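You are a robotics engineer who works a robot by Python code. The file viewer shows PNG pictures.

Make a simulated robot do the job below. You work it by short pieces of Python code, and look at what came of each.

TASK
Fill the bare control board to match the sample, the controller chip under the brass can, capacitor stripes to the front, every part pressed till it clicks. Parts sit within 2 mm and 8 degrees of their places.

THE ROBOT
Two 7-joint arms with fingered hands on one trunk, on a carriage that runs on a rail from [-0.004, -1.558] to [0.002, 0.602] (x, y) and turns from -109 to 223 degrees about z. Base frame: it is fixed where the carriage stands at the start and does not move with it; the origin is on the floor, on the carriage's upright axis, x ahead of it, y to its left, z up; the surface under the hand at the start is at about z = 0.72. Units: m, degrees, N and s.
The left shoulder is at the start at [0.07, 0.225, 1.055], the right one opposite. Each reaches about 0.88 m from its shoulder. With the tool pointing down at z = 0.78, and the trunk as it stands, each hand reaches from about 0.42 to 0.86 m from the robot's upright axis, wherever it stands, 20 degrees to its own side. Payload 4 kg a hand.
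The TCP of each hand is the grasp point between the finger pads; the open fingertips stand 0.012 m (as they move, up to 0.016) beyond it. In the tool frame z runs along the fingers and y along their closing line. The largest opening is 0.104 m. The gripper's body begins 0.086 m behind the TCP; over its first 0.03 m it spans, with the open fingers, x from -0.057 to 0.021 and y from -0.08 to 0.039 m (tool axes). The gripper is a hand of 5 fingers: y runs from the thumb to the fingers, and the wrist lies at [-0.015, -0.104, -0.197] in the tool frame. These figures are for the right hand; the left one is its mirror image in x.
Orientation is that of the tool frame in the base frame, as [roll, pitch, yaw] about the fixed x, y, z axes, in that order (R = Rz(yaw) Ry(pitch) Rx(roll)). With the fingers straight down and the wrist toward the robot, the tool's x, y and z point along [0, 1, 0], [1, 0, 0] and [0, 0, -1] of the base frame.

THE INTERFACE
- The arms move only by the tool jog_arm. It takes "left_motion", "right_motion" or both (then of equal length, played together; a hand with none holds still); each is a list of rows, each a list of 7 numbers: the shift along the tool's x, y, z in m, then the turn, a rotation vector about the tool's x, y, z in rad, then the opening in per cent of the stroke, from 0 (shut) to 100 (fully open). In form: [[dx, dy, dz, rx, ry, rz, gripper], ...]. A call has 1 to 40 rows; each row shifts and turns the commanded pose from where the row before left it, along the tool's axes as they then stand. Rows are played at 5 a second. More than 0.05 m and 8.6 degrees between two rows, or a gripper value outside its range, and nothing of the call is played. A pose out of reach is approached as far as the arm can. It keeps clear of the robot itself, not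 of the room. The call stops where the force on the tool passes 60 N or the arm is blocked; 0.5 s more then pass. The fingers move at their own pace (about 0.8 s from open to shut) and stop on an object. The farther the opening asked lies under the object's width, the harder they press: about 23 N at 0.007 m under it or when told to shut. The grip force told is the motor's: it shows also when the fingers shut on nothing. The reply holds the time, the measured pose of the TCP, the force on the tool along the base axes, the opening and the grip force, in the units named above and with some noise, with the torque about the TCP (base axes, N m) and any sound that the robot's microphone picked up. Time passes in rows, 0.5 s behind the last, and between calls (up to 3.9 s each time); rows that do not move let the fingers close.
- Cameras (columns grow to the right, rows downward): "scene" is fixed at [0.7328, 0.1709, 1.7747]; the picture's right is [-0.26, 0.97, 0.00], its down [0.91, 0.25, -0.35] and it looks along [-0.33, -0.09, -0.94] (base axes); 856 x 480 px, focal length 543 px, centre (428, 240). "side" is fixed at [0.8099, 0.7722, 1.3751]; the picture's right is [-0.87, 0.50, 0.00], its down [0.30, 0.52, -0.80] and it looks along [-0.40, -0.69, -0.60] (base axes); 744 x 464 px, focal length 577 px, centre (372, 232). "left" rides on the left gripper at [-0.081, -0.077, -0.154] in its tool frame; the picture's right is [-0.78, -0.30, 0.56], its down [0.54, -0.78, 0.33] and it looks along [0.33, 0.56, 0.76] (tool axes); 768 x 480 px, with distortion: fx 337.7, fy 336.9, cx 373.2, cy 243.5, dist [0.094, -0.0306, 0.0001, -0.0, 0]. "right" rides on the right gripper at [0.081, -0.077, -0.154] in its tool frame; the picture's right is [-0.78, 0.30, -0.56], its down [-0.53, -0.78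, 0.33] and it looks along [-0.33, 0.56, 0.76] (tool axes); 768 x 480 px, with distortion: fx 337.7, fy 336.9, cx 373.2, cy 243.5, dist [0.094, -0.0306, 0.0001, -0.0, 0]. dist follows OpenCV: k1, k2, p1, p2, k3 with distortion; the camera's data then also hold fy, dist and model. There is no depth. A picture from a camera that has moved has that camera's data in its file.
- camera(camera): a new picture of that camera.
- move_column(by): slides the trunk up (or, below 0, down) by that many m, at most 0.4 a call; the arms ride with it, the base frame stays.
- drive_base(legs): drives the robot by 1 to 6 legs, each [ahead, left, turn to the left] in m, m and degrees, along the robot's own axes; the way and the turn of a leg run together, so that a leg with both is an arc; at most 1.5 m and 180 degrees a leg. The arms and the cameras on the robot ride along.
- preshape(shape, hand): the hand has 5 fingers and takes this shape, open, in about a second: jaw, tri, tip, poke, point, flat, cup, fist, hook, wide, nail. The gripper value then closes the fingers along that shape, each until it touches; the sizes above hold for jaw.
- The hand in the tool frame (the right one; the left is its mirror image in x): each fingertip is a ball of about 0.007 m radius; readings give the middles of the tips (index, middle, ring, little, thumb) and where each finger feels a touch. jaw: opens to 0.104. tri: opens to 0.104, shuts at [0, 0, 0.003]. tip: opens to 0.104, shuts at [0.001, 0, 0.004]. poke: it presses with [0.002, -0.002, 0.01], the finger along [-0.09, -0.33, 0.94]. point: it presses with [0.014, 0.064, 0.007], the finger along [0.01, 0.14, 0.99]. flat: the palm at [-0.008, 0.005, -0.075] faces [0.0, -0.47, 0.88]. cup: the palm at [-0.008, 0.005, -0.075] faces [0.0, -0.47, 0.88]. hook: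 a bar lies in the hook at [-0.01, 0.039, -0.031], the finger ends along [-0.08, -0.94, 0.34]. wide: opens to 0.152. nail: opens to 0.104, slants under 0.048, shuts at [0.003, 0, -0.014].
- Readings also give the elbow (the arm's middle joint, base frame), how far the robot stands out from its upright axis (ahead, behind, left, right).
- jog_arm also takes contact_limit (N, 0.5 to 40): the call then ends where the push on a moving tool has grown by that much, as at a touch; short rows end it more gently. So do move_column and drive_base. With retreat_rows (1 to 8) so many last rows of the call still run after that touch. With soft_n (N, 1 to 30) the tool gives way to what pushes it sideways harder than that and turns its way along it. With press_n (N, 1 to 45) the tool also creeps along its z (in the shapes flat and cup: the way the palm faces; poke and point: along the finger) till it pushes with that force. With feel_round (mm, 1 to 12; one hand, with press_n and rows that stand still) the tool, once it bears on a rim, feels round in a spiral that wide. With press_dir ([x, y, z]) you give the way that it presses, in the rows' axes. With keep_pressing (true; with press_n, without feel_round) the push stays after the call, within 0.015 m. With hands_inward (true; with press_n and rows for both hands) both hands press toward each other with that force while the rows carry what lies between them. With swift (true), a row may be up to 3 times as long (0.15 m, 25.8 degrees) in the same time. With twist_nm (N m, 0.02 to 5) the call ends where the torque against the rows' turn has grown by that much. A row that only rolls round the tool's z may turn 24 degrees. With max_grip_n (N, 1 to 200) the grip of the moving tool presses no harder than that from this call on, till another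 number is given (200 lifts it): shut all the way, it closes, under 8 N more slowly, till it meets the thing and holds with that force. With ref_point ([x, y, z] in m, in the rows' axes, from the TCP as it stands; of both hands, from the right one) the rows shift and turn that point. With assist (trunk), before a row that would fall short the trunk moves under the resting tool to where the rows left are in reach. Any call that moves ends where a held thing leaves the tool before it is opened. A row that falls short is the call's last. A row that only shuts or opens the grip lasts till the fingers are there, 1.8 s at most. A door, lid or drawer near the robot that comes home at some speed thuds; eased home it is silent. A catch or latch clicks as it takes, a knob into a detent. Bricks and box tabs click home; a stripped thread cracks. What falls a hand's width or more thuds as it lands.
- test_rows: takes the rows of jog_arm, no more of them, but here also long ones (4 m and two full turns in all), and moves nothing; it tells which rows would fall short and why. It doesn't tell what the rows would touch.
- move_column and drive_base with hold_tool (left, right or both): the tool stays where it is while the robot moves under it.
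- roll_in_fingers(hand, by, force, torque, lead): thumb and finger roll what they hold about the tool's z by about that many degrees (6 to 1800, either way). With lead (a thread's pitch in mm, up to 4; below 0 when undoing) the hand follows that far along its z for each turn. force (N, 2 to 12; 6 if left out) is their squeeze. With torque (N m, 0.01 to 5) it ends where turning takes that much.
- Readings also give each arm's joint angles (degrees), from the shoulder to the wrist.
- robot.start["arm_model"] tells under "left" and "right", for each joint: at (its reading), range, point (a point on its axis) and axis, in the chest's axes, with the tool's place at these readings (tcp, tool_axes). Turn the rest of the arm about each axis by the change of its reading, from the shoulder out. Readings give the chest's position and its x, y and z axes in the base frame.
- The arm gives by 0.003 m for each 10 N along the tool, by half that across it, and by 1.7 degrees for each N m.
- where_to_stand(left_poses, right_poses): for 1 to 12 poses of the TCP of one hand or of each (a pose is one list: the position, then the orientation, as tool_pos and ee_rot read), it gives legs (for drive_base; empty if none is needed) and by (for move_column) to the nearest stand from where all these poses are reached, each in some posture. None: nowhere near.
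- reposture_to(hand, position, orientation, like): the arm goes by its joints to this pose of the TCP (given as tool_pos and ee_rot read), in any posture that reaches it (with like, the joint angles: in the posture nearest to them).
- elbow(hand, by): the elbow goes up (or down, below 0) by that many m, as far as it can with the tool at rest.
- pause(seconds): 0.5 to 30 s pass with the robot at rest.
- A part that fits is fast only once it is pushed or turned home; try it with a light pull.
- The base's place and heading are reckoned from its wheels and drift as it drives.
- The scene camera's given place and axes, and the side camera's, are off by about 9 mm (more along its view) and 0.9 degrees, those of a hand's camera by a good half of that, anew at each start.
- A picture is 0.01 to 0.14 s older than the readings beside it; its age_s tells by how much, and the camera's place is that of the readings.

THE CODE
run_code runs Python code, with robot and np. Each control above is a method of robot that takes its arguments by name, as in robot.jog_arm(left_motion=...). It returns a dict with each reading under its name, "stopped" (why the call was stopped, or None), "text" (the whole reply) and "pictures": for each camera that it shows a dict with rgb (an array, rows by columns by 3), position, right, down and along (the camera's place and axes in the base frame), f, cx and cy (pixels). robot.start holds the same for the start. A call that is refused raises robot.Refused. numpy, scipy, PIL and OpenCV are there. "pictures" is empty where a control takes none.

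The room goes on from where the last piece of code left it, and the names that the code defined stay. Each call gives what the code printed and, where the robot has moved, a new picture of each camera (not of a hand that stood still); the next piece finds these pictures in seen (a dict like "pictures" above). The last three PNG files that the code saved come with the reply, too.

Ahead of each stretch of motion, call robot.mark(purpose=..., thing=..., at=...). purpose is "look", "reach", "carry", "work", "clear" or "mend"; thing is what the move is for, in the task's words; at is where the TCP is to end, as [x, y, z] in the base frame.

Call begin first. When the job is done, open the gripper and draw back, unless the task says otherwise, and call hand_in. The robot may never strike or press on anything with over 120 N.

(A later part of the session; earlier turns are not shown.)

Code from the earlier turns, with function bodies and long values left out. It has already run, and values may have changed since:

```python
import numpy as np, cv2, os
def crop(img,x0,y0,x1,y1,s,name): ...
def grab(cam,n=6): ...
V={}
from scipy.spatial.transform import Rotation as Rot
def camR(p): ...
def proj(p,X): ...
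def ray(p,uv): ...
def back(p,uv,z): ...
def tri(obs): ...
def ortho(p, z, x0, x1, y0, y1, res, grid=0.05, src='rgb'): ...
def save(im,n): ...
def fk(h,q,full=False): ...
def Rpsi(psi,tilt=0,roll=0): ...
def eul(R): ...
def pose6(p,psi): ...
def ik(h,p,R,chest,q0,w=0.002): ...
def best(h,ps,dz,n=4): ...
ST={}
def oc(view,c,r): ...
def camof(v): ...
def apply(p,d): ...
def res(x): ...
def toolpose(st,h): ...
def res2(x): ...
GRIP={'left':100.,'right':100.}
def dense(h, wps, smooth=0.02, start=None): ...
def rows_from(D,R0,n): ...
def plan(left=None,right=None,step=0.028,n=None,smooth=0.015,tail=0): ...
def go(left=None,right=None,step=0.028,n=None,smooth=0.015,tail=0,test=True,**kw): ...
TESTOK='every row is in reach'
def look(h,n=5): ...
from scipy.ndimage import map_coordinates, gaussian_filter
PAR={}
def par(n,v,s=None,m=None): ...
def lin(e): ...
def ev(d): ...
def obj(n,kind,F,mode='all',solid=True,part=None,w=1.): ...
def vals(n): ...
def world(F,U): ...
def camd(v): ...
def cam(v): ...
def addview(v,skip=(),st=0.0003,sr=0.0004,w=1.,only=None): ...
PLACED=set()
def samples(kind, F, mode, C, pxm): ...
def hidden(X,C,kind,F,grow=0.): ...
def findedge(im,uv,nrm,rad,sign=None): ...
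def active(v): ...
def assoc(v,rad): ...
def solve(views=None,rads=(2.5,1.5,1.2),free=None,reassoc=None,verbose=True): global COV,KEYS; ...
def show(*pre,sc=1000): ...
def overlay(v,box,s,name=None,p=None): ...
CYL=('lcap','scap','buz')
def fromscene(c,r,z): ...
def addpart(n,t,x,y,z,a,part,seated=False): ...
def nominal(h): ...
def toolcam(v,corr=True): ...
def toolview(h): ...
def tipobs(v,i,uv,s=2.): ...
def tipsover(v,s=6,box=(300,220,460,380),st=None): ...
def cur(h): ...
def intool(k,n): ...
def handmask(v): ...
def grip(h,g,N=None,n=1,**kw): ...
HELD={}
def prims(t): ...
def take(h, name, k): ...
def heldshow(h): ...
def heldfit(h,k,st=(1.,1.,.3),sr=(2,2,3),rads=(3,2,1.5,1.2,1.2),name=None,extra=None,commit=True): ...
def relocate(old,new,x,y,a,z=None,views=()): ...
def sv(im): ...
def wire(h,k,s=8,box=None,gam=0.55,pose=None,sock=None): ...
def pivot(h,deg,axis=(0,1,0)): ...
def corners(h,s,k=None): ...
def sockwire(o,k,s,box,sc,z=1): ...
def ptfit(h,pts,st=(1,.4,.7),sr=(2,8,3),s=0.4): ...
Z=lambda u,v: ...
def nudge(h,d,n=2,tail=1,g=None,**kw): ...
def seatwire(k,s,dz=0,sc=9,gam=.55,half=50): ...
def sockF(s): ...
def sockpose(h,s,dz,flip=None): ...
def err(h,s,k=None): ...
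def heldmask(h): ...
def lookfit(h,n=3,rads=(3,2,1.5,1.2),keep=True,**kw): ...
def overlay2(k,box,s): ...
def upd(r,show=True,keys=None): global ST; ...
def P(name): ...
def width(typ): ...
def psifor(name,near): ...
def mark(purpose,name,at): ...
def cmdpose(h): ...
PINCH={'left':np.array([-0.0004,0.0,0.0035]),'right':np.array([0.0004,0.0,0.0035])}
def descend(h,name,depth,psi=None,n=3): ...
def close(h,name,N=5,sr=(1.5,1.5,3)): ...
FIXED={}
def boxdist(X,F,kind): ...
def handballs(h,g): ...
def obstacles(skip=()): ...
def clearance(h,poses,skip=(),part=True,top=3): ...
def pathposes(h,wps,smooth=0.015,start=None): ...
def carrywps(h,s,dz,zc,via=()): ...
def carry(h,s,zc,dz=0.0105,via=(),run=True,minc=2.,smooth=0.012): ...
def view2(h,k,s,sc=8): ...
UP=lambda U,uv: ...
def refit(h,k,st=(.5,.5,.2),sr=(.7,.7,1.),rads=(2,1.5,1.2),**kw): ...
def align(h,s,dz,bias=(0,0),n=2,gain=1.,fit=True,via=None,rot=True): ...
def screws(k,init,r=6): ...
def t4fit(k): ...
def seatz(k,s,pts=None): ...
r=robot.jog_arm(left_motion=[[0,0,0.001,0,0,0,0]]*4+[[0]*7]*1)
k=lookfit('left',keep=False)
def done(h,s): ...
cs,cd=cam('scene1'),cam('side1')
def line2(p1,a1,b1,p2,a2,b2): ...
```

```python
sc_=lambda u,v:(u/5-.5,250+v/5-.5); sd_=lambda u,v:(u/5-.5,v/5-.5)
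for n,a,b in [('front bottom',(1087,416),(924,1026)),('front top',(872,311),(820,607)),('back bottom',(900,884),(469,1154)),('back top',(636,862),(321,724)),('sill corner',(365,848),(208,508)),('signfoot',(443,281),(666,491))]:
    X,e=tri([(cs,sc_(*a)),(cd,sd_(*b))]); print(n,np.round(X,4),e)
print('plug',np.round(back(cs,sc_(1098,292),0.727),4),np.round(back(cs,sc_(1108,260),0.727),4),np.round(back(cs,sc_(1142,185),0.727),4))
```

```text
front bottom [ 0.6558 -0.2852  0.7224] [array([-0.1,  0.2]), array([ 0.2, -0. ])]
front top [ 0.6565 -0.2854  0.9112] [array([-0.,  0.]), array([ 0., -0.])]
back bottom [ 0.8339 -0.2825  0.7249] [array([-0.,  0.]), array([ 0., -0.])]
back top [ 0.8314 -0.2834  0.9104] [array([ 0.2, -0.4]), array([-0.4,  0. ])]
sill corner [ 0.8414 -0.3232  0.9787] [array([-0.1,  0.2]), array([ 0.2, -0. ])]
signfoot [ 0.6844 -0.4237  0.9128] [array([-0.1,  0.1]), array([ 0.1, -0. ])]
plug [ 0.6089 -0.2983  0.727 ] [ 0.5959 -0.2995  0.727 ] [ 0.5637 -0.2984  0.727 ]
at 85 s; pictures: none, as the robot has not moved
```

```python
FIXED['instr']=(np.array([0.7445,-0.285-0.3,0.722,0,0.177,0.6,0.189]),'box'); FIXED['sill']=(np.array([0.94,0.2,0.93,0,0.2,1.05,0.05]),'box')
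FIXED['sign2']=(np.array([0.70,-0.65,0.91,0,0.06,0.46,0.4]),'box'); FIXED['plug']=(np.array([0.586,-0.2985,0.722,0,0.05,0.011,0.011]),'box')
OFF={'left':np.array([0.0007,-0.0002,-0.0007]),'right':np.zeros(3)}   # reading - true
def startcmd(h):
    c,R=cmdpose(h); return c-OFF[h],R
def rowsfor(h,w,smooth=0.012,step=0.028,n=None,start=None):
    D,R0,L=dense(h,w,smooth,start); return rows_from(D,R0,n or max(2,int(np.ceil(L/step))))
def run(rows,test=True,**kw):
    m={h+'_motion':r for h,r in rows.items()}
    if test:
        t=robot.test_rows(**m)['text']
        if TESTOK not in t: print('TEST:',t); raise RuntimeError('rows would fall short')
    r=robot.jog_arm(**m,**kw)
    for h in rows: GRIP[h]=rows[h][-1][6]
    upd(r,keys=None if len(rows)>1 else list(rows)[0]); return r
pct=lambda w:float(w/0.00104)
def release(h,name,w,extra=0.007):
    t=cur(h)[0]; mark('clear',name,t); g=pct(w+extra)
    return run({h:[[0,0,0,0,0,0,pct(w-0.002)],[0,0,0,0,0,0,pct(w+extra*0.5)],[0,0,0,0,0,0,g]]},test=False)
def reachwps(h,name,R,g,zc,off=(0,0,0),via=(),start=None,hov=0.016):
    xy,zb,zt,a,typ=P(name); t,R0=start or cur(h); hv=np.r_[xy,zt+hov]+off-R@PINCH[h]*[1,1,0]; d=hv[:2]-t[:2]; d/=np.linalg.norm(d)
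    half=Rot.from_rotvec(Rot.from_matrix(R@R0.T).as_rotvec()*0.95).as_matrix()@R0
    return [(np.r_[t[:2],max(t[2]+0.02,zc-0.008)],R0,None)]+list(via)+[(np.r_[hv[:2]-d*0.012,zc],half,g),(np.r_[hv[:2],min(zc,hv[2]+0.02)],R,g),(hv,R,g)]
def reach(h,name,R,g,zc,off=(0,0,0),via=(),dry=False,minc=1.5,skip=(),hov=0.016,smooth=0.012):
    st=startcmd(h); w=reachwps(h,name,R,g,zc,off,via,st,hov); c=clearance(h,pathposes(h,w,smooth,st),skip=skip)
    if dry or c<minc: print('NOT RUN'); return
    rows=rowsfor(h,w,smooth,start=st); mark('reach',name,w[-1][0]); run({h:rows+[[0]*6+[g]]},max_grip_n=5)
    k=lookfit(h); print('top in tool',intool(k,'P_'+name)); sv(overlay(k,(300,210,490,400) if h=='left' else (262,200,452,390),5)); return k
release('left','t4',0.016)
a=P('t3')[3]; R=Rpsi(a); off3=R@np.array([-0.001,0.001,0])
k=reach('left','t3',R,pct(0.033),0.808,off=off3,skip=['B_t4'],via=[((0.60,0.25,0.808),45,pct(0.033))]); print(off3)
```

```text
t 87.2 | left pos [0.321, 0.0246, 0.7592] rot [177.8, 0.3, 90.8] F [0.03, -0.1, 0.43] w 0.0239 gf 0.0 tips [0.0002, 0.0194, 0.0044] [-0.0003, -0.0201, 0.0033] touch None || left joints allow a turn about the tool's z of: [310.0, -40.0]
clearance left [(8.8, 'P_t3', (50, 6)), (13.4, 'mat', (0, 6)), (27.5, 'S_yellow.top', (23, 0))]
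t 91.7 | left pos [0.6831, 0.2943, 0.756] rot [179.8, 0.0, 154.4] F [0.2, 0.2, -0.1] w 0.0318 gf 0.1 tips [0.0001, 0.0227, 0.0036] [0.0001, -0.024, 0.0032] touch None || left joints allow a turn about the tool's z of: [120.0, -20.0]
left34 tcp [681.6 292.2 756.9] eul [-179.98    0.27  154.31] | corr [ 0.3 -0.2 -0.2] reading-true [ 1.5  2.1 -0.9] n 124 med 0.4
top in tool (array([ 1.7,  0.3, 14.8]), np.float64(-89.7))
[0.00133285 0.00047276 0.        ]
at 92 s; pictures: scene, left, side, f034.png
```

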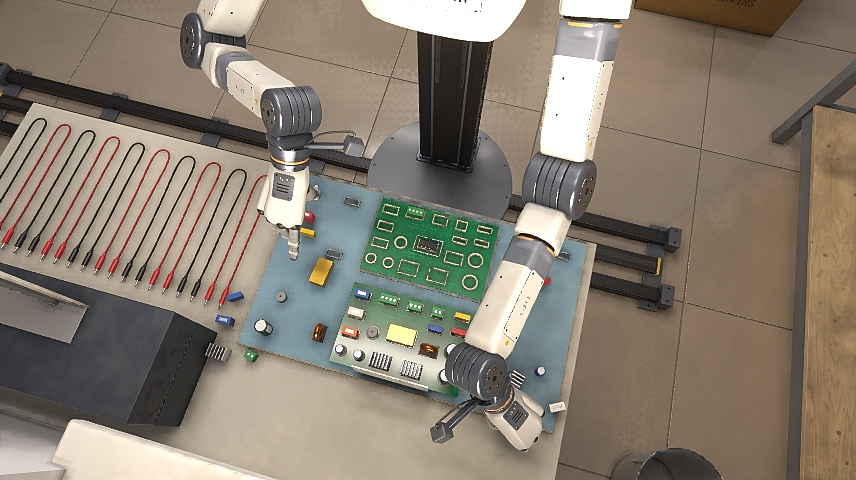

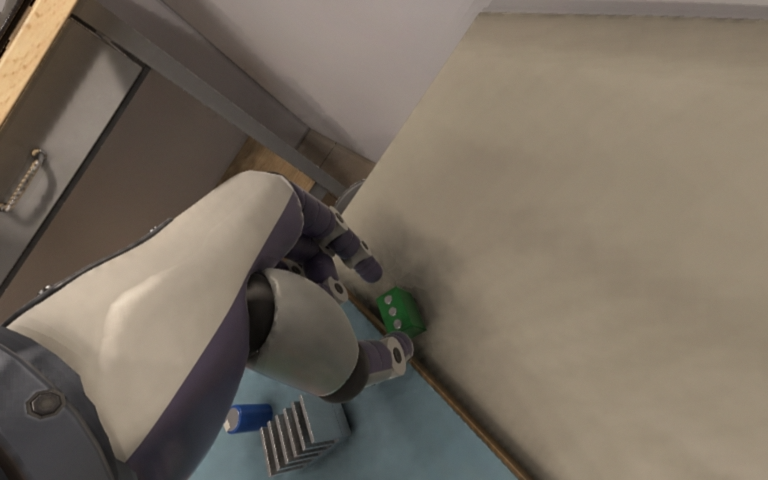

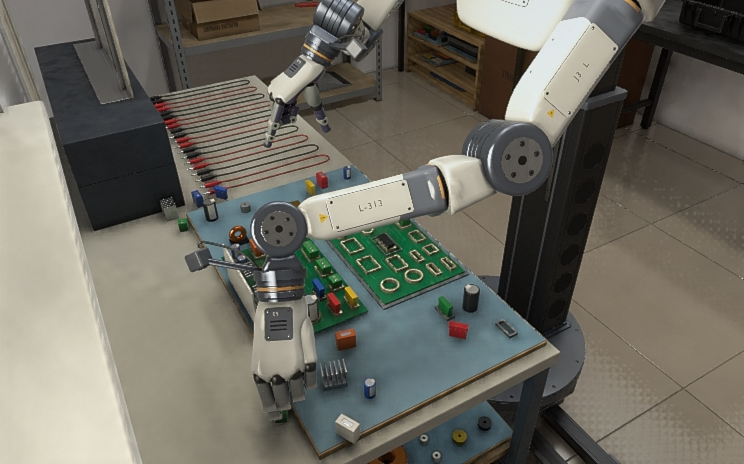

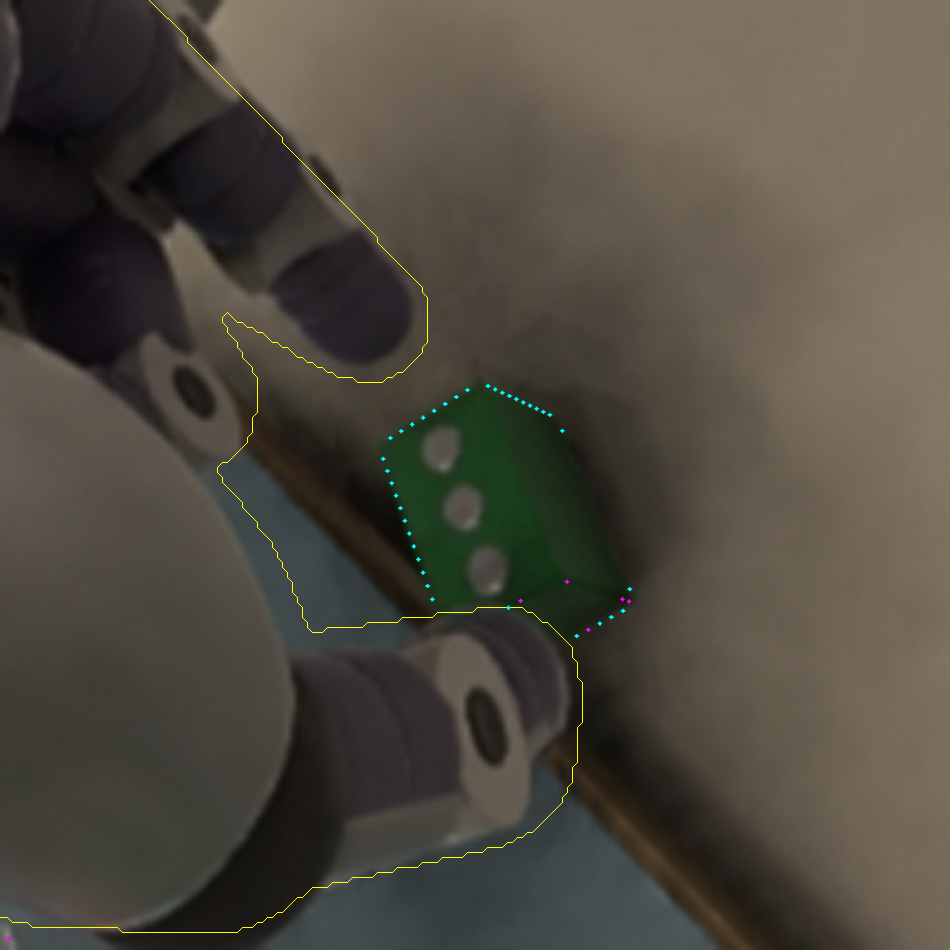

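```python
def descend(h,name,depth,R=None,off=(0,0,0),n=3,**kw):
    xy,zb,zt,a,typ=P(name); t,R0=cur(h)
    if R is None: R=Rpsi(eul(R0)[2]-90 if typ in CYL else psifor(name,eul(R0)[2]-90))
    p=np.r_[xy,zt-depth]+off-R@PINCH[h]; mark('reach',name,p)
    w=[(np.r_[p[:2],t[2]*.65+p[2]*.35],R,None),(p,R,None)]; clearance(h,pathposes(h,w,0.002),skip=['P_'+name])
    go(**{h:w},n=n,smooth=0.002,test=False,tail=1,**kw)
descend('left','t3',0.006,R=Rpsi(P('t3')[3]),off=off3,n=4)
k=lookfit('left',n=5,keep=False); print(intool(k,'P_t3')); sv(seatwire(k,'t4') if 0 else overlay2(k,(320,230,470,380),6))
```

```text
clearance left [(0.8, 'mat', (50, 6)), (29.0, 'P_hsL', (50, 17)), (40.5, 'P_white', (50, 16))]
t 93.1 | left pos [0.6819, 0.2945, 0.7418] rot [180.0, -0.4, 154.7] F [-0.4, 1.0, 3.0] w 0.0331 gf 0.1 tips [0.0001, 0.0227, 0.0036] [0.0013, -0.023, 0.0034] touch [None, None, None, None, [0.0062, -0.0256, 0.0109]] || left joints allow a turn about the tool's z of: [120.0, -20.0]
left35 tcp [681.4 293.8 741.5] eul [179.97  -0.37 154.6 ] | corr [-0.5  0.2  0.5] reading-true [0.5 0.7 0.3] n 102 med 0.48
(array([ 0.7, -1.1, -0.6]), np.float64(-90.0))
at 93 s; pictures: scene, left, side, f035.png
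```

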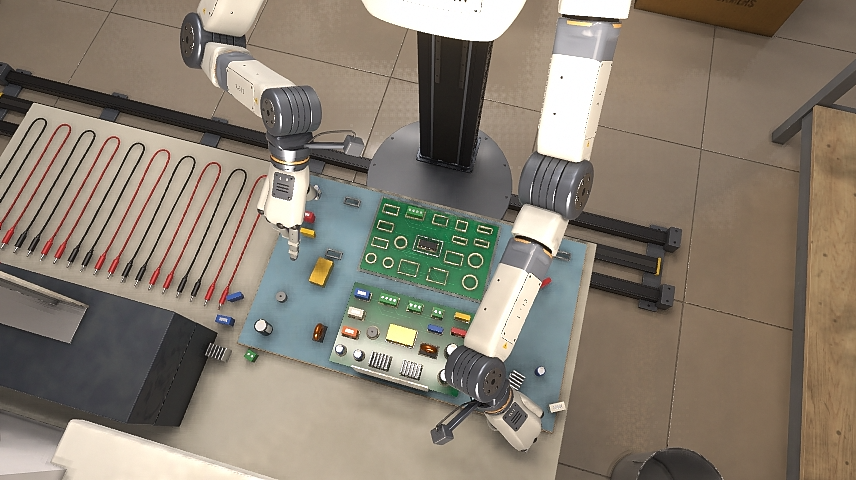

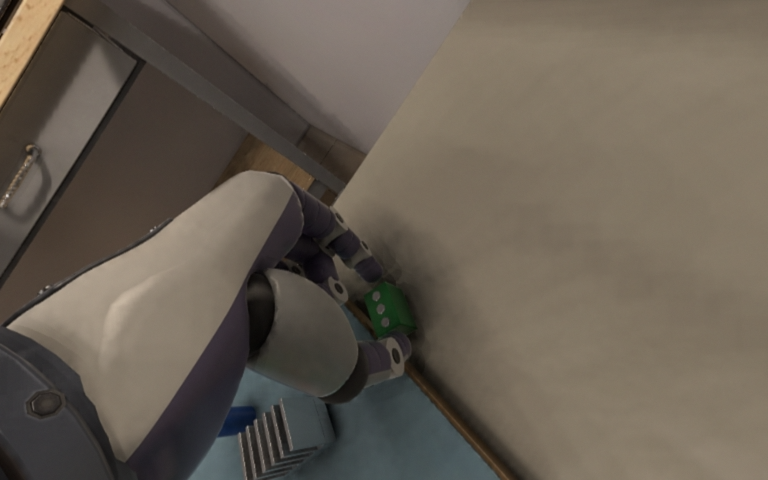

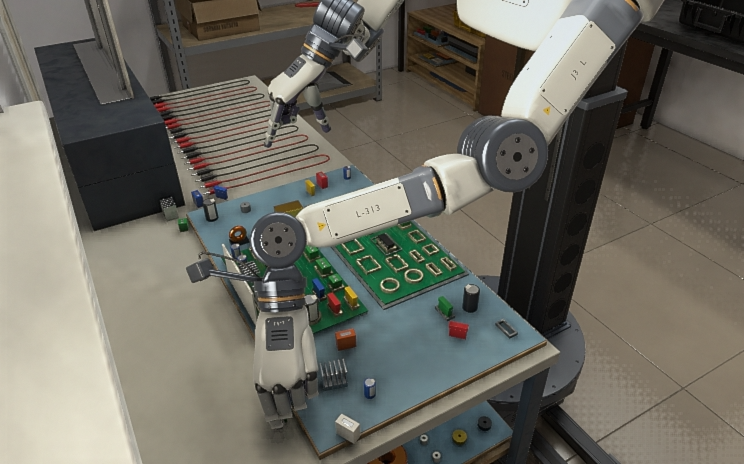

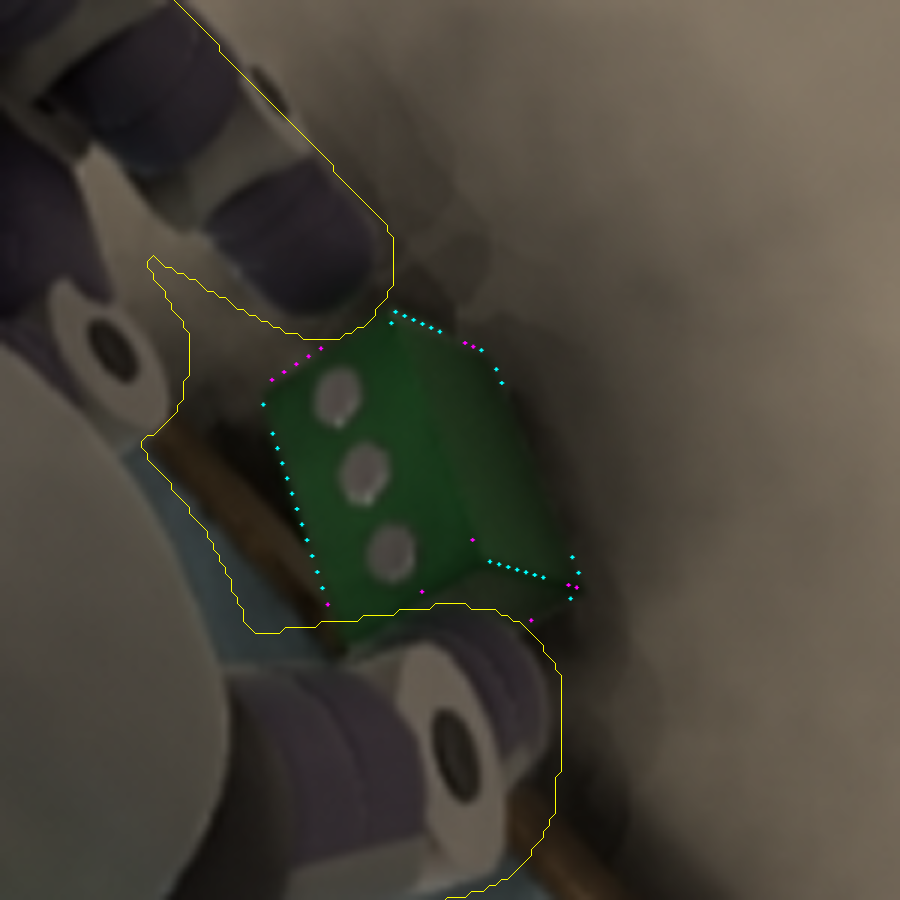

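```python
grip('left',0,5); k=lookfit('left',n=6,keep=False); print(intool(k,'P_t3')); take('left','t3',k)
GAM=[0.6]
_src=None
def heldfit(h,k,st=(1.,1.,.3),sr=(2,2,3),rads=(3,2,1.5,1.2,1.2),name=None,extra=None,commit=True,pts=None,spt=0.15):
    H=HELD[h]; p=toolview(h); im=gaussian_filter(255*(V[k]['f32']/255)**GAM[0],(.6,.6,0)); M=handmask(k); piv=np.array([0,0,0.0035]); p0,R0=H['p'],H['R']
    sg=np.r_[np.array(st)/1000,np.radians(sr)]; x=np.zeros(6); PR=prims(H['typ'])
    def pose(x): dR=Rot.from_rotvec(x[3:]).as_matrix(); return piv+dR@(p0-piv)+x[:3],dR@R0
    for rad in rads:
        a,b=pose(x); C=b.T@(p['position']-a); Xs=[];Q=[];N=[];W=[]
        for i,(kind,F,mode) in enumerate(PR):
            U,T=samples(kind,F,mode,C,0.0004); X=world(F,U); uv=proj(p,X@b.T+a); tg=proj(p,world(F,U+1e-3*T)@b.T+a)-uv; tg/=np.linalg.norm(tg,axis=1,keepdims=True); nr=np.c_[tg[:,1],-tg[:,0]]
            ok=M[uv[:,1].astype(int),uv[:,0].astype(int)]==0
            for j,(k2,F2,_) in enumerate(PR):
                if j!=i: ok&=~hidden(X,C,k2,F2,-.0003)
            if H['typ']=='tor': ok&=~hidden(X,C,'box',np.array([0,0,PAR['tor.H'],0,.03,.010,.03]),0)
            if extra: ok&=extra(U,uv,X) if extra.__code__.co_argcount==3 else extra(U,uv)
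            off,G=findedge(im,uv,nr,rad); ok&=G>3
            Xs.append(X[ok]);Q.append((uv+nr*off[:,None])[ok]);N.append(nr[ok]);W.append(np.minimum(1,G[ok]/13))
        if pts is not None:
            for e in np.eye(2): Xs.append(pts[0]);Q.append(pts[1]);N.append(np.tile(e,(len(pts[0]),1)));W.append(np.full(len(pts[0]),0.7/spt))
        X,Q,N=map(np.vstack,(Xs,Q,N)); W=np.concatenate(W)
        def rr(x): a,b=pose(x); return ((proj(p,X@b.T+a)-Q)*N).sum(1)
        for it in range(3):
            r=rr(x); J=np.stack([(rr(x+1e-6*np.eye(6)[i])-r)/1e-6 for i in range(6)],1); w=W**2/0.7**2/np.where(W>1,1,1+(r/(0.3*rad))**2)
            Hs=J.T@(J*w[:,None])+np.diag(1/sg**2); x=x-np.linalg.solve(Hs,J.T@(w*r)+x/sg**2)
    sd=np.sqrt(np.diag(np.linalg.inv(Hs))); a,b=pose(x)
    print('heldfit d',np.round(x[:3]*1000,2),np.round(np.degrees(x[3:]),1),'sd',np.round(sd[:3]*1000,2),np.round(np.degrees(sd[3:]),1),'n',len(r),'med',np.round(np.median(np.abs(r)),2))
    if commit: H['p'],H['R']=a,b; heldshow(h)
    x0,y0,x1,y1=(325,235,465,375) if h=='left' else (288,222,428,362); s=6
    o=np.clip(cv2.resize((255*(V[k]['f32'][y0:y1,x0:x1]/255)**0.6).astype(np.float32),None,fx=s,fy=s,interpolation=cv2.INTER_CUBIC),0,255).astype(np.uint8)
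    for u,e in zip(proj(p,X@b.T+a),np.abs(rr(x))): cv2.circle(o,tuple(np.round(((u-[x0,y0]+.5)*s-.5)*16).astype(int)),22,(0,255,255) if e<0.6 else (255,0,255),-1,cv2.LINE_AA,4)
    return o
def heldshow(h):
    H=HELD[h]; M=H['R']@np.diag([1,-1,-1.]); yaw=np.degrees(np.arctan2(M[1,0],M[0,0])); print('held',H['name'],'bottom',np.round(H['p']*1000,2),'tilt about x,y',np.round(np.degrees([-M[1,2],M[0,2]]),1),'yaw',round(yaw,1))
sv(heldfit('left',k,st=(1.5,1.5,.5),sr=(2,3,3)))
```

```text
t 94.4 | left pos [0.6819, 0.2933, 0.7393] rot [179.9, -0.4, 154.7] F [-0.31, -0.12, 1.45] w 0.0225 gf 4.7 tips [-0.0014, 0.0175, 0.0047] [0.0002, -0.0193, 0.0031] touch [[-0.0014, 0.0121, 0.0038], None, None, None, [-0.0001, -0.0141, 0.0033]] || left joints allow a turn about the tool's z of: [120.0, -20.0]
left36 tcp [681.2 293.9 740.2] eul [179.94  -0.36 154.55] | corr [-0.9  0.   0.4] reading-true [ 0.7 -0.6 -0.9] n 89 med 0.49
(array([ 0.5, -1. , -1.8]), np.float64(-89.9))
held t3 bottom [ 0.41 -1.07 17.78] rot [-0.2 -0.3 89.9]
heldfit d [-0.25  0.77 -0.18] [-1.5  0.8  0.1] sd [0.25 0.33 0.46] [1.2 0.7 0.7] n 92 med 0.24
held t3 bottom [ 0.37  0.09 17.61] tilt about x,y [-1.5  0.4] yaw 90.1
at 94 s; pictures: scene, left, side, f036.png
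```

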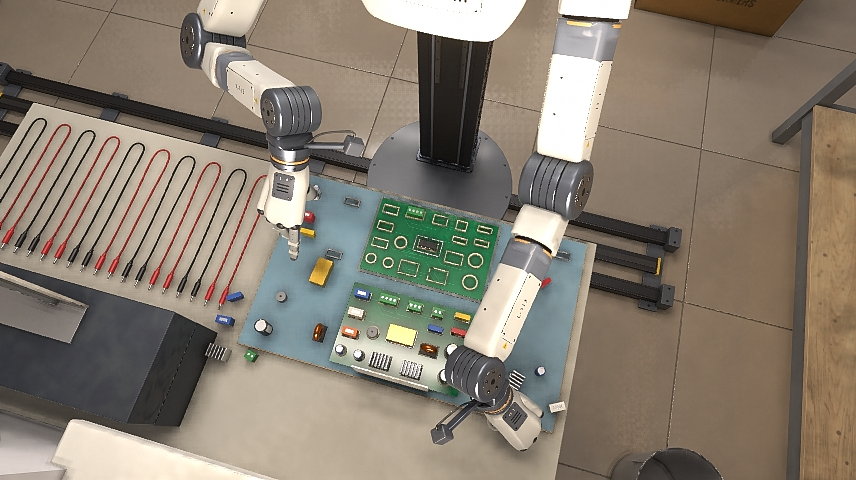

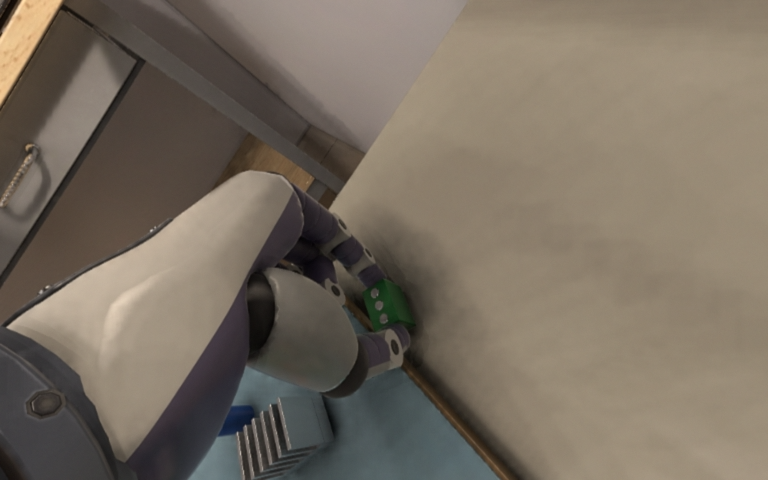

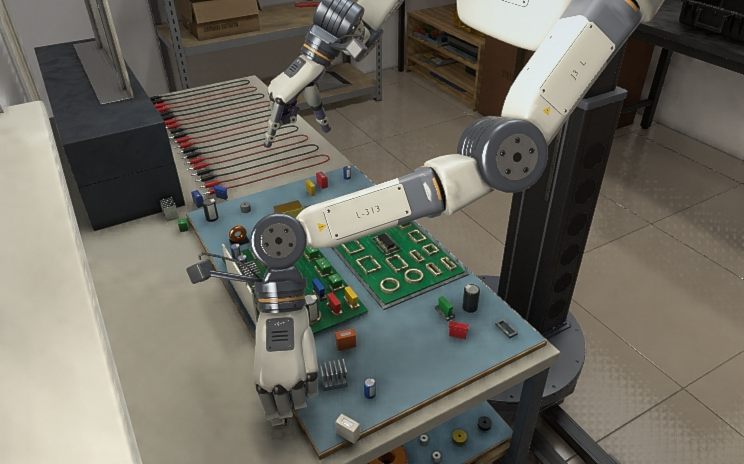

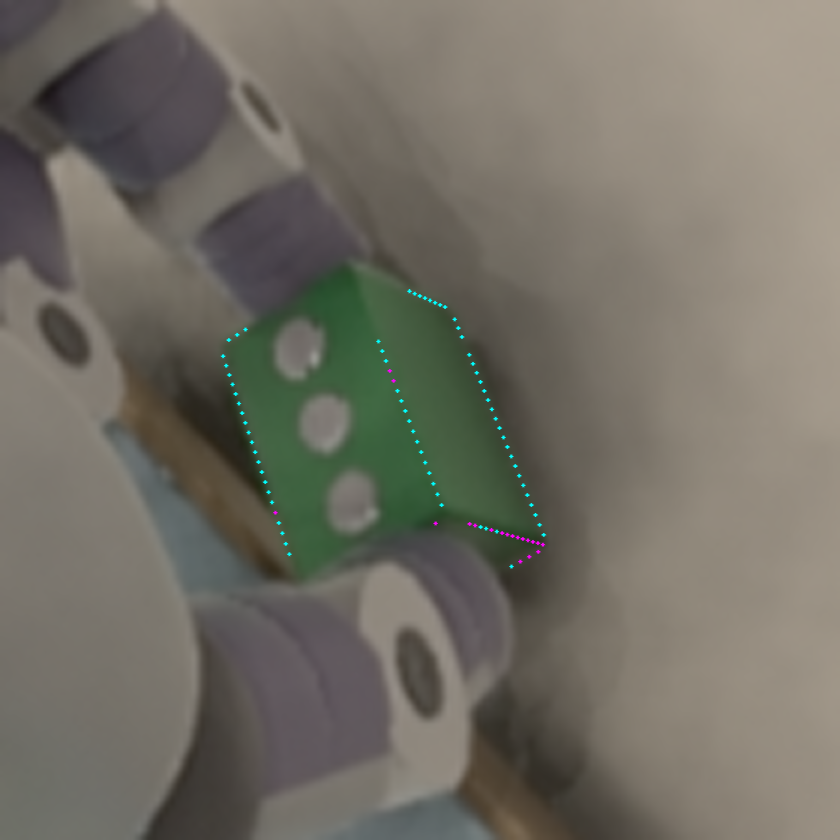

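```python
def screwpts(h,k):
    H=HELD[h]
    if H['typ'] not in('t2','t3','t4'): return None
    n=int(H['typ'][1]); X=np.array([[(i-(n-1)/2)*0.00805,0,PAR[H['typ']+'.H']+0.0007] for i in range(n)]); uv=proj(toolview(h),X@H['R'].T+H['p']); return X,screws(k,uv)
def refit(h,k,st=(.5,.5,.2),sr=(.7,.7,1.5),rads=(2,1.5,1.2),upper=True,**kw):
    ex=UP if (HELD[h]['typ'] not in('fuse','tor') and upper) else None; pts=screwpts(h,k)
    if pts is not None: sr=(max(sr[0],1.5),max(sr[1],2),max(sr[2],3))
    return heldfit(h,k,st=st,sr=sr,rads=rads,extra=ex,pts=pts,**kw)
def setflip(h,s,psi):
    best=min([0,180],key=lambda f:abs((eul(sockpose(h,s,0,f)[1])[2]-90-psi+180)%360-180)); HELD[h]['flip']=best; print('flip',best,'psi at socket',round(eul(sockpose(h,s,0)[1])[2]-90,1))
def carry(h,s,zc,dz=0.0115,via=(),run_=True,minc=2.,smooth=0.012):
    w=carrywps(h,s,dz,zc,via); c=clearance(h,pathposes(h,w,smooth)[2:])
    if not run_ or c<minc: print('NOT RUN'); return
    mark('carry',HELD[h]['name'],w[-1][0]); r=go(**{h:w},smooth=smooth,tail=2)
    if r['stopped']: return
    k=lookfit(h); refit(h,k,st=(.7,.7,.3),rads=(3,2,1.5,1.2)); err(h,s); sv(view2(h,k,s)); return k
refit('left',k,st=(1,1,.3),sr=(2,3,3),upper=False); setflip('left','t3',-90)
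k=carry('left','t3',0.803,via=[((0.60,0.26,0.803),25,0)])
```

```text
heldfit d [-0.18 -0.03  0.06] [ 1.4  0.4 -0.5] sd [0.15 0.17 0.28] [0.6 0.5 0.4] n 102 med 0.27
held t3 bottom [ 0.29 -0.28 17.67] tilt about x,y [-0.1  0.8] yaw 89.6
flip 180 psi at socket -90.5
clearance left [(14.1, 'B_t4', (48, 2)), (17.4, 'P_hsL', (8, 29)), (18.3, 'S_yellow.top', (25, 33))]
t 101.4 | left pos [0.3229, 0.0747, 0.7717] rot [-179.9, 0.9, -0.5] F [-0.23, -0.19, -0.39] w 0.021 gf 5.2 tips [-0.0014, 0.0175, 0.0047] [0.0002, -0.0193, 0.0031] touch [[-0.0012, 0.0131, 0.0043], None, None, None, [-0.0002, -0.0125, 0.0029]] || left joints allow a turn about the tool's z of: [220.0, -130.0]
left37 tcp [322.5  74.7 771.5] eul [179.97   0.94  -0.53] | corr [ 0.6 -0.2  0.1] reading-true [0.4 0.  0.2] n 968 med 0.14
heldfit d [ 0.21 -0.36  0.06] [ 0.3 -0.6  1. ] sd [0.18 0.18 0.28] [0.7 1.  0.5] n 62 med 0.76
held t3 bottom [ 0.35 -0.72 17.73] tilt about x,y [0.2 0.2] yaw 90.6
>> t3: bottom - socket (mm) [ 2.13 -0.65 11.3 ] rot [ 0.2  0.7 -1. ]
at 101 s; pictures: scene, left, side, f037.png
```

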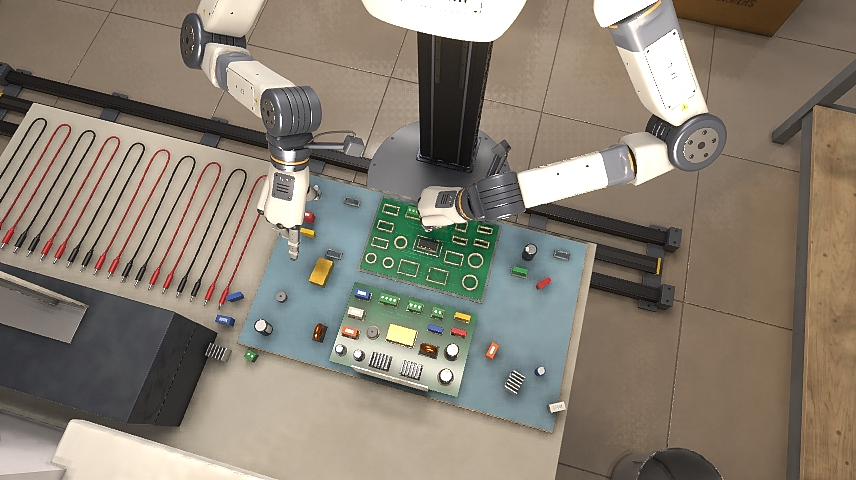

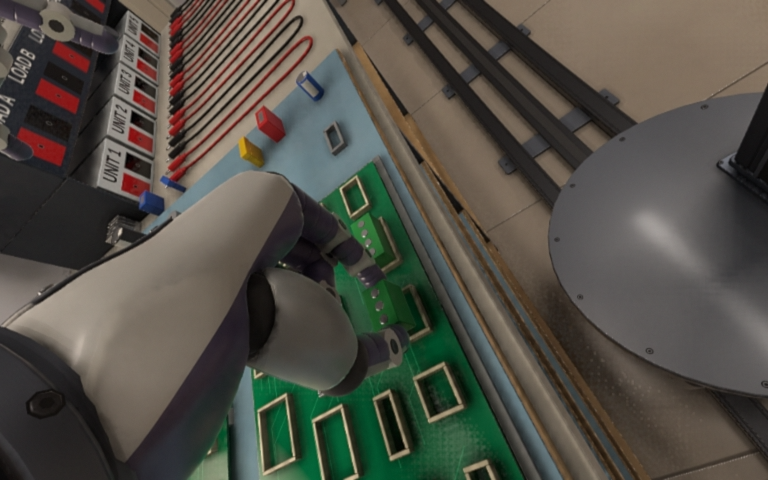

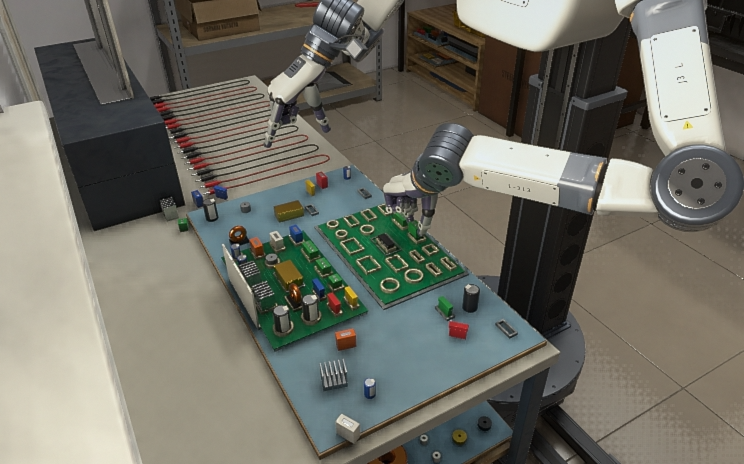

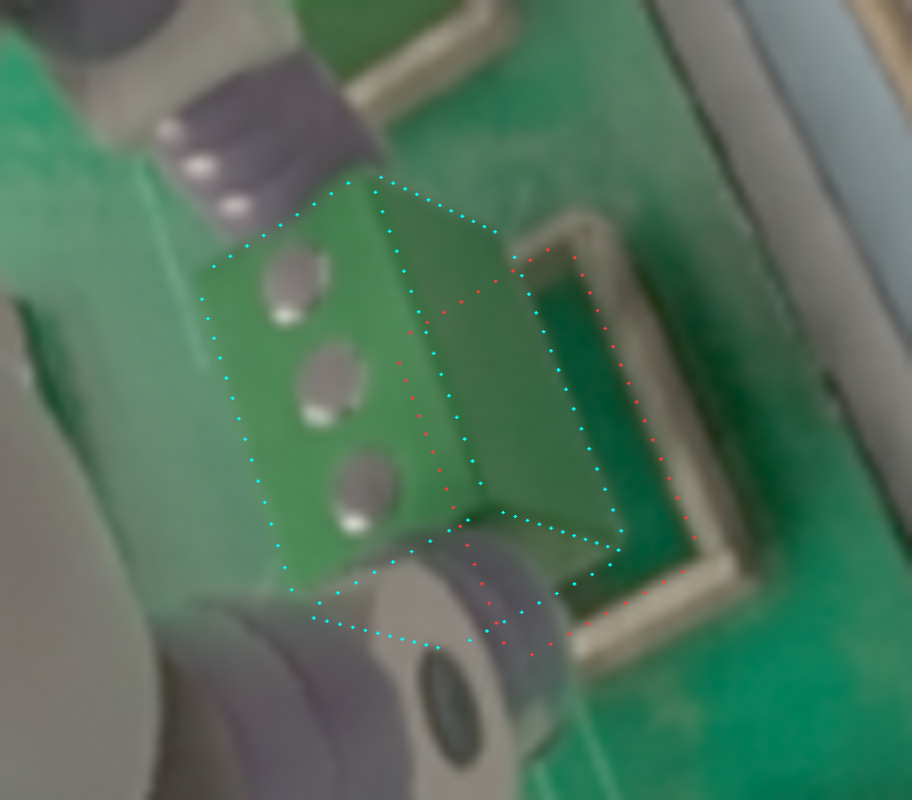

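```python
screwpts_=screwpts
screwpts=lambda h,k:None
refit('left',k,st=(.7,.7,.2),sr=(1.5,1.5,2),rads=(2,1.5,1.2),upper=False); err('left','t3')
k=align('left','t3',0.0075,n=3,gain=0.9)
```

```text
heldfit d [ 0.19 -0.   -0.01] [-0.5 -1.8 -0.4] sd [0.11 0.2  0.19] [1.  0.4 0.5] n 96 med 0.3
held t3 bottom [ 0.08 -0.59 17.73] tilt about x,y [-0.3 -1.6] yaw 90.1
>> t3: bottom - socket (mm) [ 1.87 -0.78 11.31] rot [-0.3  2.6 -0.6]
t 102.5 | left pos [0.3201, 0.0751, 0.7672] rot [-179.4, -1.7, 0.5] F [0.2, -0.19, 0.33] w 0.021 gf 4.9 tips [-0.0014, 0.0175, 0.0047] [0.0002, -0.0193, 0.0031] touch [[-0.0006, 0.0126, 0.0042], None, None, None, [0.0005, -0.0131, 0.0032]] || left joints allow a turn about the tool's z of: [220.0, -130.0]
left38 tcp [320.   75.4 768. ] eul [-179.34   -1.64    0.45] | corr [ 0.3 -0.7  0.5] reading-true [ 0.1 -0.3 -0.8] n 923 med 0.15
heldfit d [-0.09  0.13  0.  ] [ 0.2 -0.1  0.8] sd [0.12 0.2  0.14] [0.7 0.6 0.7] n 53 med 0.36
held t3 bottom [-0.02 -0.51 17.73] tilt about x,y [-0.1 -1.7] yaw 91.0
>> t3: bottom - socket (mm) [0.05 0.08 7.75] rot [ 0.6  0.1 -0.4]
at 103 s; pictures: scene, left, side, f038.png
```

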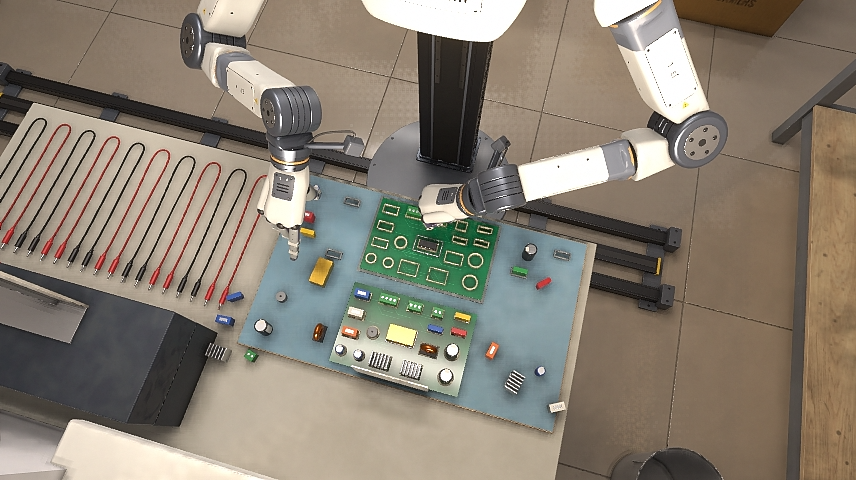

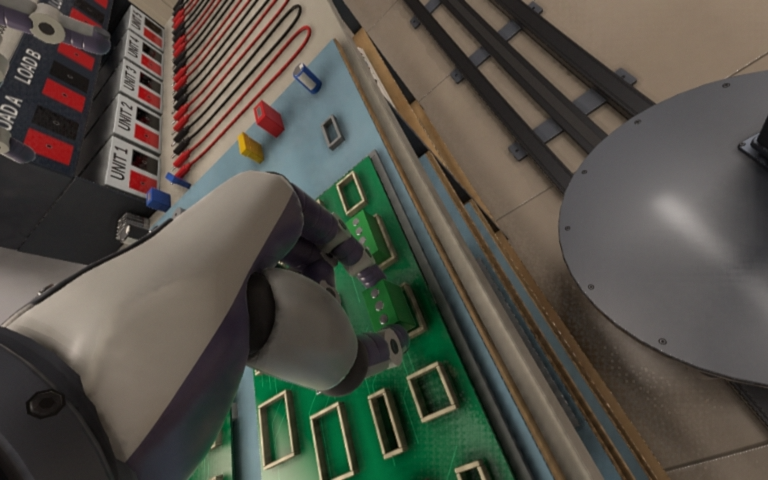

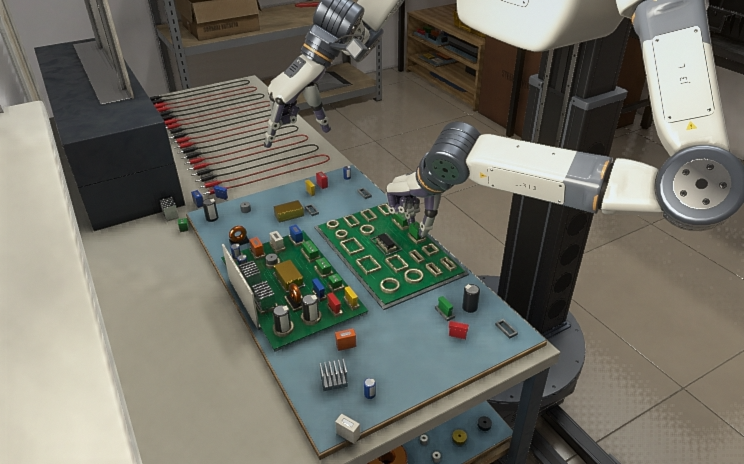

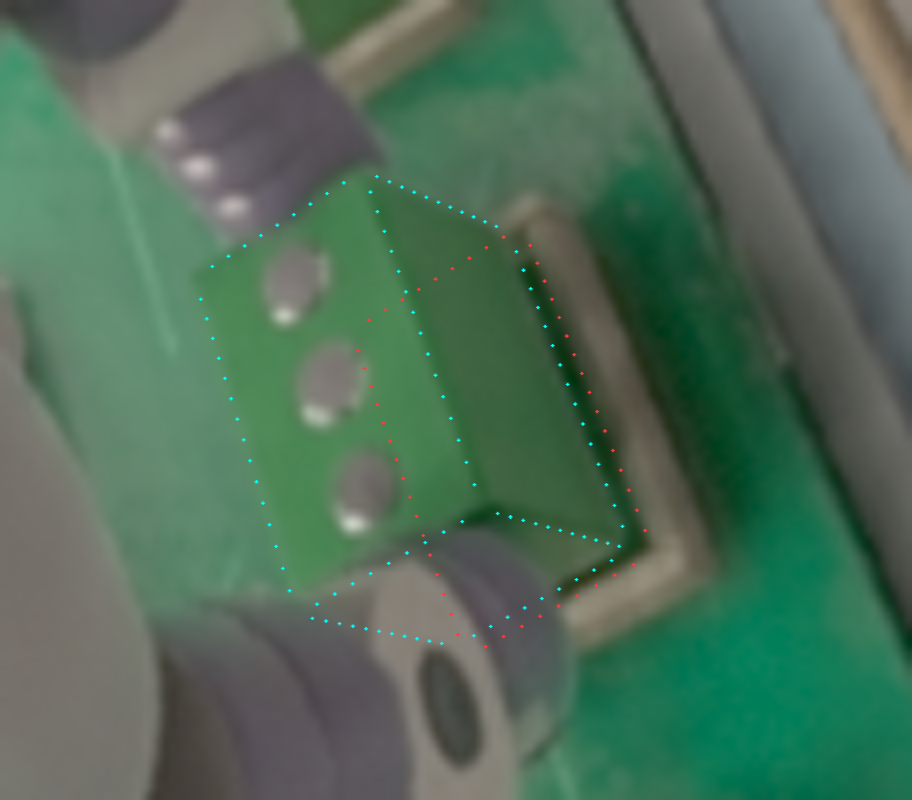

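```python
def sink(h,s,dz=0.0035,bias=(0,0),n=3,piv=2.5):
    t,R0=cur(h); p=sockF(s)[:3]+[0,0,dz]-R0@HELD[h]['p']+np.r_[bias,0]/1000
    mark('work',HELD[h]['name'],p); go(**{h:[(np.r_[p[:2],t[2]-0.0004],R0,0),(p,R0,0)]},n=n,tail=2,test=False,smooth=0.0003)
    k=lookfit(h,keep=False); refit(h,k,st=(.4,.4,.3),sr=(1,piv,1.5),rads=(2.5,1.5,1.2)); err(h,s); sv(view2(h,k,s)); return k
k=sink('left','t3')
```

```text
t 103.6 | left pos [0.3196, 0.0745, 0.7636] rot [-179.4, -1.7, 0.4] F [0.35, -0.05, 0.29] w 0.021 gf 4.9 tips [-0.0014, 0.0175, 0.0047] [0.0002, -0.0193, 0.0031] touch [[-0.0011, 0.0128, 0.004], None, None, None, [0.0, -0.0139, 0.0033]] || left joints allow a turn about the tool's z of: [220.0, -120.0]
left39 tcp [319.7  75.3 764. ] eul [-179.36   -1.65    0.43] | corr [1.1 0.3 0. ] reading-true [-0.1 -0.8 -0.4] n 904 med 0.15
heldfit d [-0.2   0.35 -0.02] [ 0.1 -1.1 -0.3] sd [0.2  0.22 0.27] [0.8 1.2 0.7] n 55 med 0.32
held t3 bottom [-0.49 -0.19 17.71] tilt about x,y [ 0.  -2.8] yaw 90.7
>> t3: bottom - socket (mm) [-0.7  -0.38  3.8 ] rot [ 0.7  1.1 -0.1]
at 104 s; pictures: scene, left, side, f039.png
```

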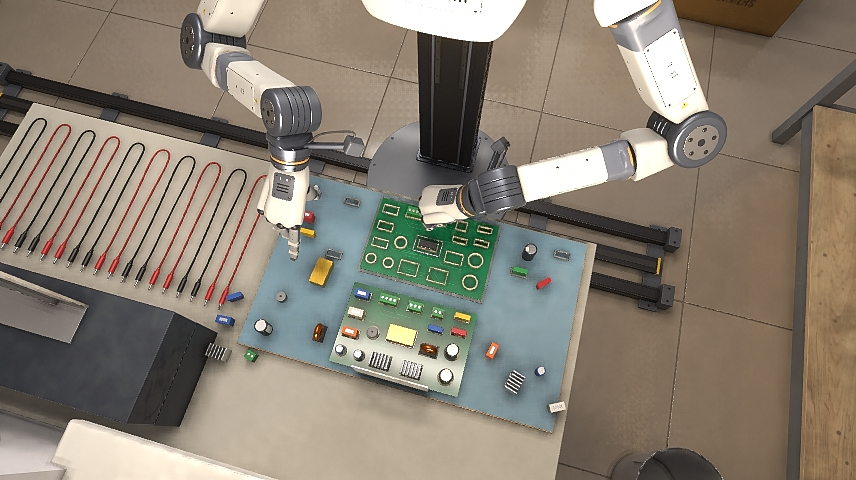

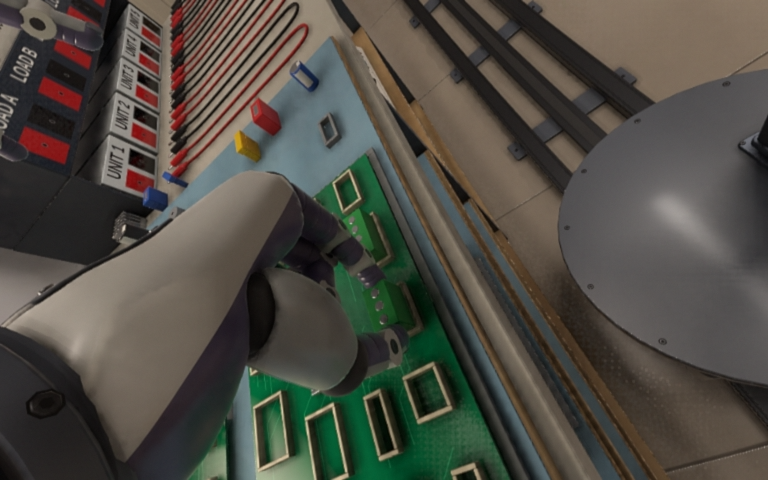

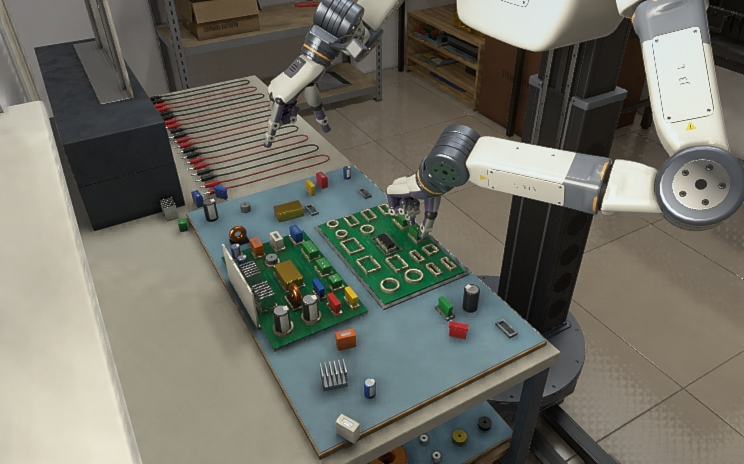

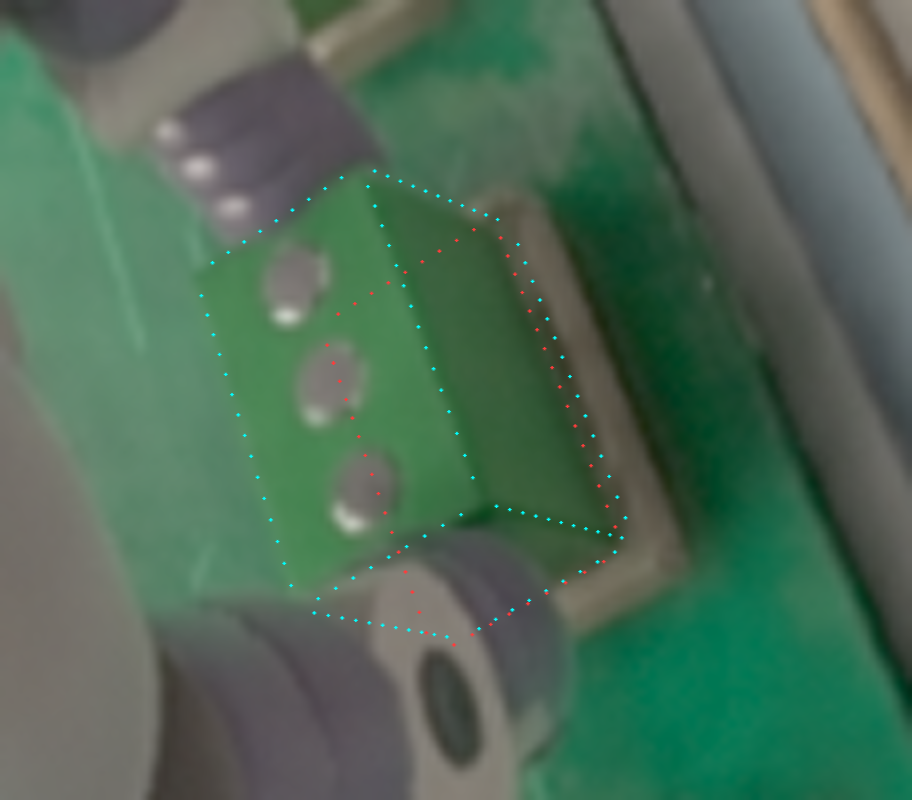

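```python
def heard(r): return [l for l in r['text'].split('\n') if l.startswith('heard')]
def Fz(h): return ST.get(h+'_mean force',ST[h+'_ft_force'])[2]
def vrow(h,dz,g=0):
    R=toolpose(ST,h)[1]; return [float(x) for x in R.T@np.array([0,0,dz])]+[0,0,0,g]
def press(h,s,N=13,lim=16,dist=0.0105):
    mark('work',HELD[h]['name'],cur(h)[0]-[0,0,0.003]); n=int(round((dist-0.001)/0.0015))
    r=run({h:[vrow(h,-0.0005)]*2+[vrow(h,-(dist-0.001)/n)]*n},test=False,contact_limit=lim,max_grip_n=N); return r
def pull(h,s,extra=0.001):
    c,_=cmdpose(h); up=ST[h+'_tool_pos'][2]-c[2]+extra; n=max(1,int(round(up/0.003)))
    return run({h:[vrow(h,up/n)]*n+[[0]*7]*2},test=False)
def presspull(h,s,**kw):
    r=press(h,s,**kw)
    if heard(r): pull(h,s)
    k=lookfit(h,keep=False); sv(seatwire(k,s,0.0,sc=7,half=55)); return k,bool(heard(r))
k,ok=presspull('left','t3')
```

```text
t 105.4 | left pos [0.3208, 0.0751, 0.7577] rot [-179.7, -1.9, 0.6] F [-0.9, 4.0, 13.7] w 0.0223 gf 12.7 tips [-0.0008, 0.0158, 0.004] [0.0002, -0.0193, 0.0031] touch [[-0.0015, 0.0123, 0.0041], None, None, None, [-0.0006, -0.0142, 0.0039]] || left joints allow a turn about the tool's z of: [220.0, -120.0] || heard: snap
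t 106.3 | left pos [0.3216, 0.0751, 0.7593] rot [-179.4, -1.7, 0.5] F [0.22, 1.36, 1.9] w 0.0218 gf 13.3 tips [-0.0008, 0.0158, 0.004] [0.0002, -0.0193, 0.0031] touch [[-0.0012, 0.0118, 0.0047], None, None, None, [0.0, -0.0148, 0.0029]] || left joints allow a turn about the tool's z of: [220.0, -120.0]
left40 tcp [320.2  75.6 760.1] eul [-179.43   -1.71    0.44] | corr [0.8 0.6 0.5] reading-true [ 1.4 -0.5 -0.8] n 926 med 0.14
at 106 s; pictures: scene, left, side, f040.png
```

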